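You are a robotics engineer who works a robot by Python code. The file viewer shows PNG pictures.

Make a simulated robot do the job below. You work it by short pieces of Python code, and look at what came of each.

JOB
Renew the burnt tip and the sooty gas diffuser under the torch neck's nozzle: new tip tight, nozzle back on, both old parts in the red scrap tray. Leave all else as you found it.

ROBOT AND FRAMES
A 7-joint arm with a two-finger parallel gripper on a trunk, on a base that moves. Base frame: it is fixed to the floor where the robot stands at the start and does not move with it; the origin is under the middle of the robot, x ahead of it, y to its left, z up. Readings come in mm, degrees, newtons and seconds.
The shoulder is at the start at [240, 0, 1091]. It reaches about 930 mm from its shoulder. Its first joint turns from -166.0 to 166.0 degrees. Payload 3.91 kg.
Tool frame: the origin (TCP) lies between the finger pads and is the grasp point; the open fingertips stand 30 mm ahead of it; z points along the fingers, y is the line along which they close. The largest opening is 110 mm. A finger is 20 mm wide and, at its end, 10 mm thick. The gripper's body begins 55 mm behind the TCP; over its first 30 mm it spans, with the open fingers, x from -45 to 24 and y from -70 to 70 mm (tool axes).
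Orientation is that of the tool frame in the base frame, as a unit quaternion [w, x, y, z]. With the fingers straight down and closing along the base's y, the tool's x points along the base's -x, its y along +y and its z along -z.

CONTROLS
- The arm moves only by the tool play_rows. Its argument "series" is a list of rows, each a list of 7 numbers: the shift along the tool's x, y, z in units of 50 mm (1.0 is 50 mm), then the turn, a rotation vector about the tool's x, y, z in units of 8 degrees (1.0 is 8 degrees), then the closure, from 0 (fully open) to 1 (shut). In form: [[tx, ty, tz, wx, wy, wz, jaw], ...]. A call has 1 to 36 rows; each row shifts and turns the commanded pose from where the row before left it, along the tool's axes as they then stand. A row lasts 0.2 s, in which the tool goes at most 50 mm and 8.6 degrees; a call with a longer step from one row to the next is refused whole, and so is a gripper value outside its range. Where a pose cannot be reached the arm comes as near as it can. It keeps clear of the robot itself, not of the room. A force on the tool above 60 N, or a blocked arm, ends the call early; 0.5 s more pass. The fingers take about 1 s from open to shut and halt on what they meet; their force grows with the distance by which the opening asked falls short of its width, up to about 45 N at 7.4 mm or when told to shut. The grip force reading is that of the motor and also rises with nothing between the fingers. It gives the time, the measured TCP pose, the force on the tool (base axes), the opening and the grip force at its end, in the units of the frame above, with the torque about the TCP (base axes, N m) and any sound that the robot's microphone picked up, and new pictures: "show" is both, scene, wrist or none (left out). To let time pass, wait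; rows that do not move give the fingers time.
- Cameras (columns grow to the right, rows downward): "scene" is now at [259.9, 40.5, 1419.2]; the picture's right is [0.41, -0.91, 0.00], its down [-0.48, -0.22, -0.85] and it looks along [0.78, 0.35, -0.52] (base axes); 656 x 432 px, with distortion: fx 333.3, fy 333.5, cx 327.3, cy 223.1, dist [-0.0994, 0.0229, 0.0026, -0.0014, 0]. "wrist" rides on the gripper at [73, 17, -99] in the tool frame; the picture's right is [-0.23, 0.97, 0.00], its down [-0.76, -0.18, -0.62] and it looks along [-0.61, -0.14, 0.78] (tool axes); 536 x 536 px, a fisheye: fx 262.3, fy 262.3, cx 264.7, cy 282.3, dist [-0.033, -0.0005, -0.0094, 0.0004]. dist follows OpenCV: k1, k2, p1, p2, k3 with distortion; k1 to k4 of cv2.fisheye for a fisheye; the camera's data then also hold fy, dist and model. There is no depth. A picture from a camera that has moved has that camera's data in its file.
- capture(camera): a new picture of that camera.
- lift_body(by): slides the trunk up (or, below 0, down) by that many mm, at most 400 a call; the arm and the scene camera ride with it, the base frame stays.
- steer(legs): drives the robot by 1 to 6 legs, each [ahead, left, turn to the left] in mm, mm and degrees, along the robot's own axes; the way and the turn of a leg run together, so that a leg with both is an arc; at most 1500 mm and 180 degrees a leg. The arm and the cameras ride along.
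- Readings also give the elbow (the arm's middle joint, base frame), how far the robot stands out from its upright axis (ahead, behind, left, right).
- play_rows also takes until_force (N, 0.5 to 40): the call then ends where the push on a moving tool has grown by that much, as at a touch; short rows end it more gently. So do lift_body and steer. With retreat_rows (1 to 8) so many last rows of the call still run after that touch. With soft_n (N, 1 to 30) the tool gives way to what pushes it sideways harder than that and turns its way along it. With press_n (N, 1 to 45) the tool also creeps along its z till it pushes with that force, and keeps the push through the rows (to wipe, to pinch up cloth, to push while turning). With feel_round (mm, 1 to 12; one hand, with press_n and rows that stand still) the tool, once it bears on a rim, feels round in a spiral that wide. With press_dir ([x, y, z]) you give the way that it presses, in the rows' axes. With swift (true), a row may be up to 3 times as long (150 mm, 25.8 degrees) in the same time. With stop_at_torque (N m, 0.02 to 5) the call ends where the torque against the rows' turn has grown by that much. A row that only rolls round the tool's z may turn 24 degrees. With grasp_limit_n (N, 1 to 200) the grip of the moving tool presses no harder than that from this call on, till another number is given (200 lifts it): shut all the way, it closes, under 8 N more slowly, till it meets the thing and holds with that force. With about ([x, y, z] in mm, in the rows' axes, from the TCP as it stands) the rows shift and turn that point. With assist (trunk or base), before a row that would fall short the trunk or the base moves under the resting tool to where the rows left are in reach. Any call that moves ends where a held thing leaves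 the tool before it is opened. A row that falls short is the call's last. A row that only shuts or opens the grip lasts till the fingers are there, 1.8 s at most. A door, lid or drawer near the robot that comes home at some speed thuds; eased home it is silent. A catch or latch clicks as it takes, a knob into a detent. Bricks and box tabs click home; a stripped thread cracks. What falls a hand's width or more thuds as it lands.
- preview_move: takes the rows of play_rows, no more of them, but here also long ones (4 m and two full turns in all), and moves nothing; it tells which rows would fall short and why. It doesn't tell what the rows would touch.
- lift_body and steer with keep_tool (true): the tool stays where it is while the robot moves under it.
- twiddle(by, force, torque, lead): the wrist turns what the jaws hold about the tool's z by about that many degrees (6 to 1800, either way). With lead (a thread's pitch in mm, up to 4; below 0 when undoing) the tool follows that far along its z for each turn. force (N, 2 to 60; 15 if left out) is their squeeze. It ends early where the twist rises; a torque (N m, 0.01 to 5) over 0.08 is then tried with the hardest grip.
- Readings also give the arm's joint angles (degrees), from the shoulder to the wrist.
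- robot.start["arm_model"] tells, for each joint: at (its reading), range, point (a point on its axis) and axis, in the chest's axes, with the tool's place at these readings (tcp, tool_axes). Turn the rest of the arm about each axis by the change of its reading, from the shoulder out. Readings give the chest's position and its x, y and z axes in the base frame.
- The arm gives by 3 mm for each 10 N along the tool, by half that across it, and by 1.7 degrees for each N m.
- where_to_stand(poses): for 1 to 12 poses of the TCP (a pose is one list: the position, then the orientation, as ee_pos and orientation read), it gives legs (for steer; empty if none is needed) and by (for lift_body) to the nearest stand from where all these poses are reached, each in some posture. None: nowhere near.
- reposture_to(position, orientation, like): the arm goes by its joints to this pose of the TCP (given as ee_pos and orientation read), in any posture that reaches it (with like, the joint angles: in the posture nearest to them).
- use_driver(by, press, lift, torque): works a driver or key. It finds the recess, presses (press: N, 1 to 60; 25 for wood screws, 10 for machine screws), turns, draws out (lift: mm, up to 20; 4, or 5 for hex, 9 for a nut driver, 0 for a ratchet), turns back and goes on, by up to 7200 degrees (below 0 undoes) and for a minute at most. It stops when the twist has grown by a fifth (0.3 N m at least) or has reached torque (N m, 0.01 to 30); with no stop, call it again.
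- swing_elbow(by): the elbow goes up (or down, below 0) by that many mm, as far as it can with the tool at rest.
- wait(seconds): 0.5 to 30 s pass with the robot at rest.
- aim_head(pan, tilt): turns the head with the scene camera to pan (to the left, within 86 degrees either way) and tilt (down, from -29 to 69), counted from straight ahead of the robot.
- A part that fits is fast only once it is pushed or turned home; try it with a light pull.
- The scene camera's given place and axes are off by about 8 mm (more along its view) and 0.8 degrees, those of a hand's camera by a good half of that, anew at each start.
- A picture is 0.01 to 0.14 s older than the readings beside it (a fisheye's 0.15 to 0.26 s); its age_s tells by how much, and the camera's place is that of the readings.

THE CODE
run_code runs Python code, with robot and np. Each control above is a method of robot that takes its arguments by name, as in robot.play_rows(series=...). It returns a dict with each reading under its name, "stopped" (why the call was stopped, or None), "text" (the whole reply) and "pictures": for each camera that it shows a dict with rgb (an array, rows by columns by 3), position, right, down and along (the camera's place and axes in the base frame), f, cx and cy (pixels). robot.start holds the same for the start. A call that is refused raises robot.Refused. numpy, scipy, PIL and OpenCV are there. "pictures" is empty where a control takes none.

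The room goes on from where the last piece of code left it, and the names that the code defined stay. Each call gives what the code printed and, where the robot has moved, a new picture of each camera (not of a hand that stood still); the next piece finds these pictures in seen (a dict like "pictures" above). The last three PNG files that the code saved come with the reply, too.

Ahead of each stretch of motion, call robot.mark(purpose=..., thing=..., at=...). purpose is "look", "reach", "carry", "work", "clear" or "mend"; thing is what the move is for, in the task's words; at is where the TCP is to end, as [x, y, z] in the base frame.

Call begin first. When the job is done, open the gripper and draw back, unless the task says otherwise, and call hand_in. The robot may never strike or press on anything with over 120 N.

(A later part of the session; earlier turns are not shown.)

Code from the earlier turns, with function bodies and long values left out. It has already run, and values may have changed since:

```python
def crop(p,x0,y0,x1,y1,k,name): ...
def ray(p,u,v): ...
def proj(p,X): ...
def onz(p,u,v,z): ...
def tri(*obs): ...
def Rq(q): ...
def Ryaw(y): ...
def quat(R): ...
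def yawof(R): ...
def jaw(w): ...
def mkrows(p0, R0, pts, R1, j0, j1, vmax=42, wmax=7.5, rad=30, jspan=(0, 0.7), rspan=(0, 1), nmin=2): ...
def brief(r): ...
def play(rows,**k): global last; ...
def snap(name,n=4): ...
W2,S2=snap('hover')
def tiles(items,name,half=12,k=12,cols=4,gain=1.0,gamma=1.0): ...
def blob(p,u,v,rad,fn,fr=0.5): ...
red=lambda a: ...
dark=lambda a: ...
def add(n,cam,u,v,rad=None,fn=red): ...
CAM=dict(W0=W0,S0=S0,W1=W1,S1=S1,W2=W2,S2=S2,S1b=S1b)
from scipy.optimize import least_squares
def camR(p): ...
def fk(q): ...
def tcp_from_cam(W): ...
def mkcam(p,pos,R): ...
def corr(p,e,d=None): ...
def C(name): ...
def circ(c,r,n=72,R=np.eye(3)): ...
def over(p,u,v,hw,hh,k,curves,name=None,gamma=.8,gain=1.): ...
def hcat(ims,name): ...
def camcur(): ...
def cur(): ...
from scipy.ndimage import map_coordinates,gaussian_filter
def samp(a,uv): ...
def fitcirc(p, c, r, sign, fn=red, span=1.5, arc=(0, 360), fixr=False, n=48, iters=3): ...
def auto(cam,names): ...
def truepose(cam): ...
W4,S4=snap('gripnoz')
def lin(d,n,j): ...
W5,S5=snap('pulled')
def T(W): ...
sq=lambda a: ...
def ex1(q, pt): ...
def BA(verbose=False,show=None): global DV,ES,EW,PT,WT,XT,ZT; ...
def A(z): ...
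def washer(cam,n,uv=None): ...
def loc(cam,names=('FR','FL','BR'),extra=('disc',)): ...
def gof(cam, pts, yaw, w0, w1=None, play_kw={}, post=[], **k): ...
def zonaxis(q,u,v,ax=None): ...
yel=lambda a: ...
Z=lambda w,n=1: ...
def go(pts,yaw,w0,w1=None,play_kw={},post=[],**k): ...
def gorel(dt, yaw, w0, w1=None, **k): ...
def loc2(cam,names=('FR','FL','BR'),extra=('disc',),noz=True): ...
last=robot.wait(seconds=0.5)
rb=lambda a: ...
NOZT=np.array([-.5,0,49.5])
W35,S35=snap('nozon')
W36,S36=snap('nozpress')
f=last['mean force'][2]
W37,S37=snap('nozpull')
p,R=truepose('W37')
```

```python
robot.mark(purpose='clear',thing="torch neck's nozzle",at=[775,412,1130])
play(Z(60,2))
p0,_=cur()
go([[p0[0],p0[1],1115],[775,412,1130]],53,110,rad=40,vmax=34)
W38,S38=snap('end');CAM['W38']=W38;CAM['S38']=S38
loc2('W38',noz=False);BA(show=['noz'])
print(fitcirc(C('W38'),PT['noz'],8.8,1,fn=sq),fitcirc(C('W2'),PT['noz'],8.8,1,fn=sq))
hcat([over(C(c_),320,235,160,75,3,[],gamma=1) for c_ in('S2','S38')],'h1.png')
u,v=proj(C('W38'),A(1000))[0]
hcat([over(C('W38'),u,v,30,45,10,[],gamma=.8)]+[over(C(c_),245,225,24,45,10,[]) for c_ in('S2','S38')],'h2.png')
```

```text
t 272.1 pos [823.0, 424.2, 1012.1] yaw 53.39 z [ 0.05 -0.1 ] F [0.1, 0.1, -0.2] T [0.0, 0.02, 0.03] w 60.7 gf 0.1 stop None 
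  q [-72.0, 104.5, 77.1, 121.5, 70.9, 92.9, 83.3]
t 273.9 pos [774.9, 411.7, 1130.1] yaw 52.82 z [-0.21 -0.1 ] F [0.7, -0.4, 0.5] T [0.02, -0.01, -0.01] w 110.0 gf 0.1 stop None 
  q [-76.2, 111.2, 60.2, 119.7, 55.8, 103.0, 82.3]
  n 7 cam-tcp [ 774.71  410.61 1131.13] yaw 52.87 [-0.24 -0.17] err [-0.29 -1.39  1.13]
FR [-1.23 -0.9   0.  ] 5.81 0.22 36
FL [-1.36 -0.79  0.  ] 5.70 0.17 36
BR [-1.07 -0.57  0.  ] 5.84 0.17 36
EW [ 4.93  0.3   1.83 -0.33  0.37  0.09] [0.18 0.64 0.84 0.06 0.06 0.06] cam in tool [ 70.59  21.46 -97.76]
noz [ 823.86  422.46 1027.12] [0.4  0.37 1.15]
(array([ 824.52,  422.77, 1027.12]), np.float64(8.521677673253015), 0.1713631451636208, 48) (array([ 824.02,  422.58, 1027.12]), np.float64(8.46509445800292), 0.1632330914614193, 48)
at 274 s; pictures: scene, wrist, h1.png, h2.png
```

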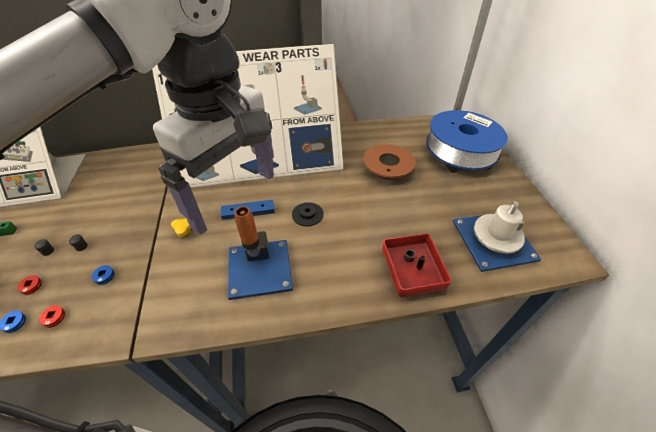

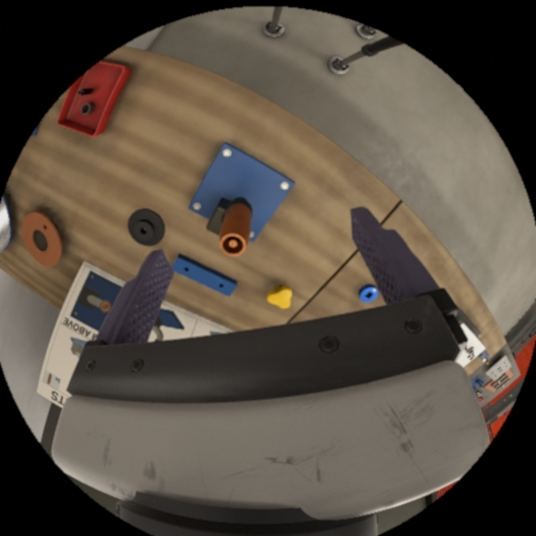

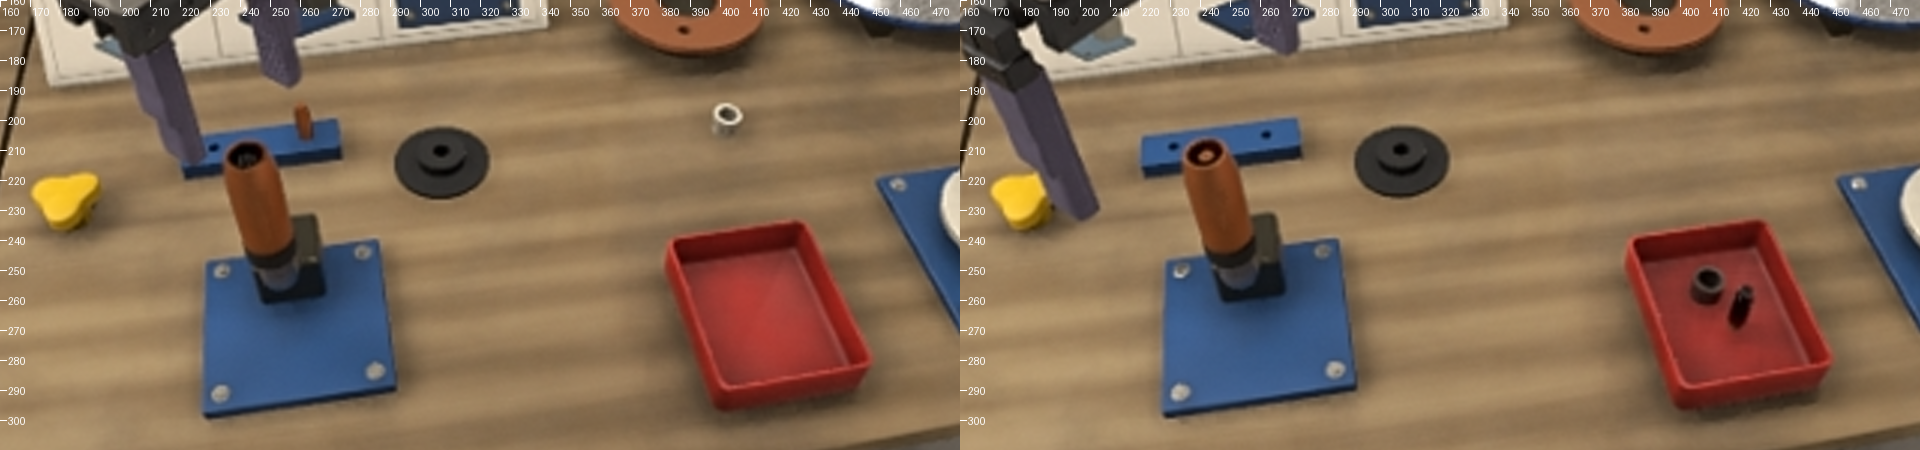

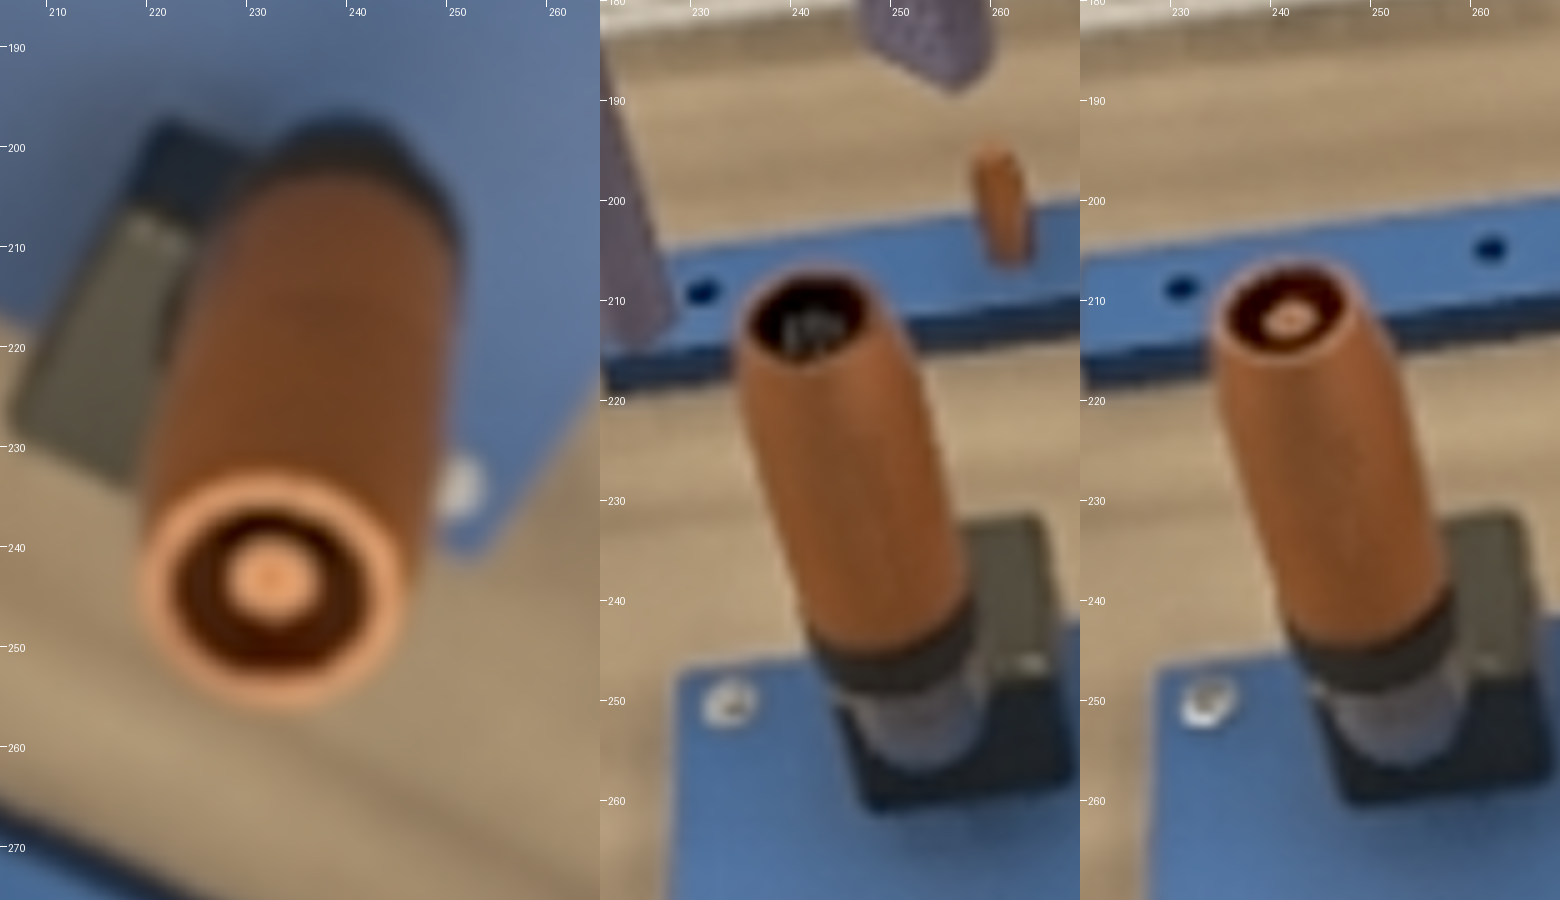

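```python
for c_,u,v in(('W36',251.5,294.5),('W37',251.5,294.5)):
    q=C(c_);uv=blob(q,u,v,3.5,dark);c=fitcirc(q,PT['noz'],9,1,fn=sq)[0];un=proj(q,c)[0]
    print(c_,np.round(uv,2),un,'tip',zonaxis(q,*uv)[0],'mouth',zonaxis(q,*un)[0])
q=C('W38');c=fitcirc(q,PT['noz'],8.6,1,fn=sq)[0];t=fitcirc(q,onz(q,232.4,243,1024.8),4,-1,fn=sq)[0]
print('W38 tip',zonaxis(q,*proj(q,t)[0])[0],'mouth',zonaxis(q,*proj(q,c)[0])[0])
def shift(Sa,Sb,box):
    x0,y0,x1,y1=box;a=np.asarray(Sa['rgb'],float);b=np.asarray(Sb['rgb'],float)
    yy,xx=np.mgrid[y0:y1,x0:x1]
    def f(d): return np.concatenate([(d[2]*map_coordinates(b[y0-8:y1+8,x0-8:x1+8,k],[yy-y0+8+d[1],xx-x0+8+d[0]],order=3)-a[y0:y1,x0:x1,k]).ravel() for k in range(3)])
    return least_squares(f,[.1,.1,1]).x
for nm,bx in dict(block=(244,254,270,266),nozfoot=(243,238,257,247),nozmouth=(232,203,252,209),rack=(226,205,234,213),plate=(224,284,296,303)).items(): print(nm,shift(S2,S38,bx))
print(S2['position'],S38['position'])
```

```text
W36 [251.17 294.07] [251.38 297.1 ] tip 1025.1511911574794 mouth 1027.0749905558403
W37 [251.37 293.72] [251.31 297.11] tip 1025.3298813373517 mouth 1027.4972260843188
W38 tip 1025.2198868791584 mouth 1028.2362503590766
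block [-0.11 -0.47  0.99]
nozfoot [-0.19 -0.53  0.99]
nozmouth [-0.23 -0.5   0.97]
rack [-0.12 -0.49  0.84]
plate [-0.18 -0.34  0.94]
[ 463.9  298.  1392.7] [ 463.9  297.9 1391.4]
at 274 s; pictures: none, as the robot has not moved
```

Request:
hand_in()

```text
Handed in.
```

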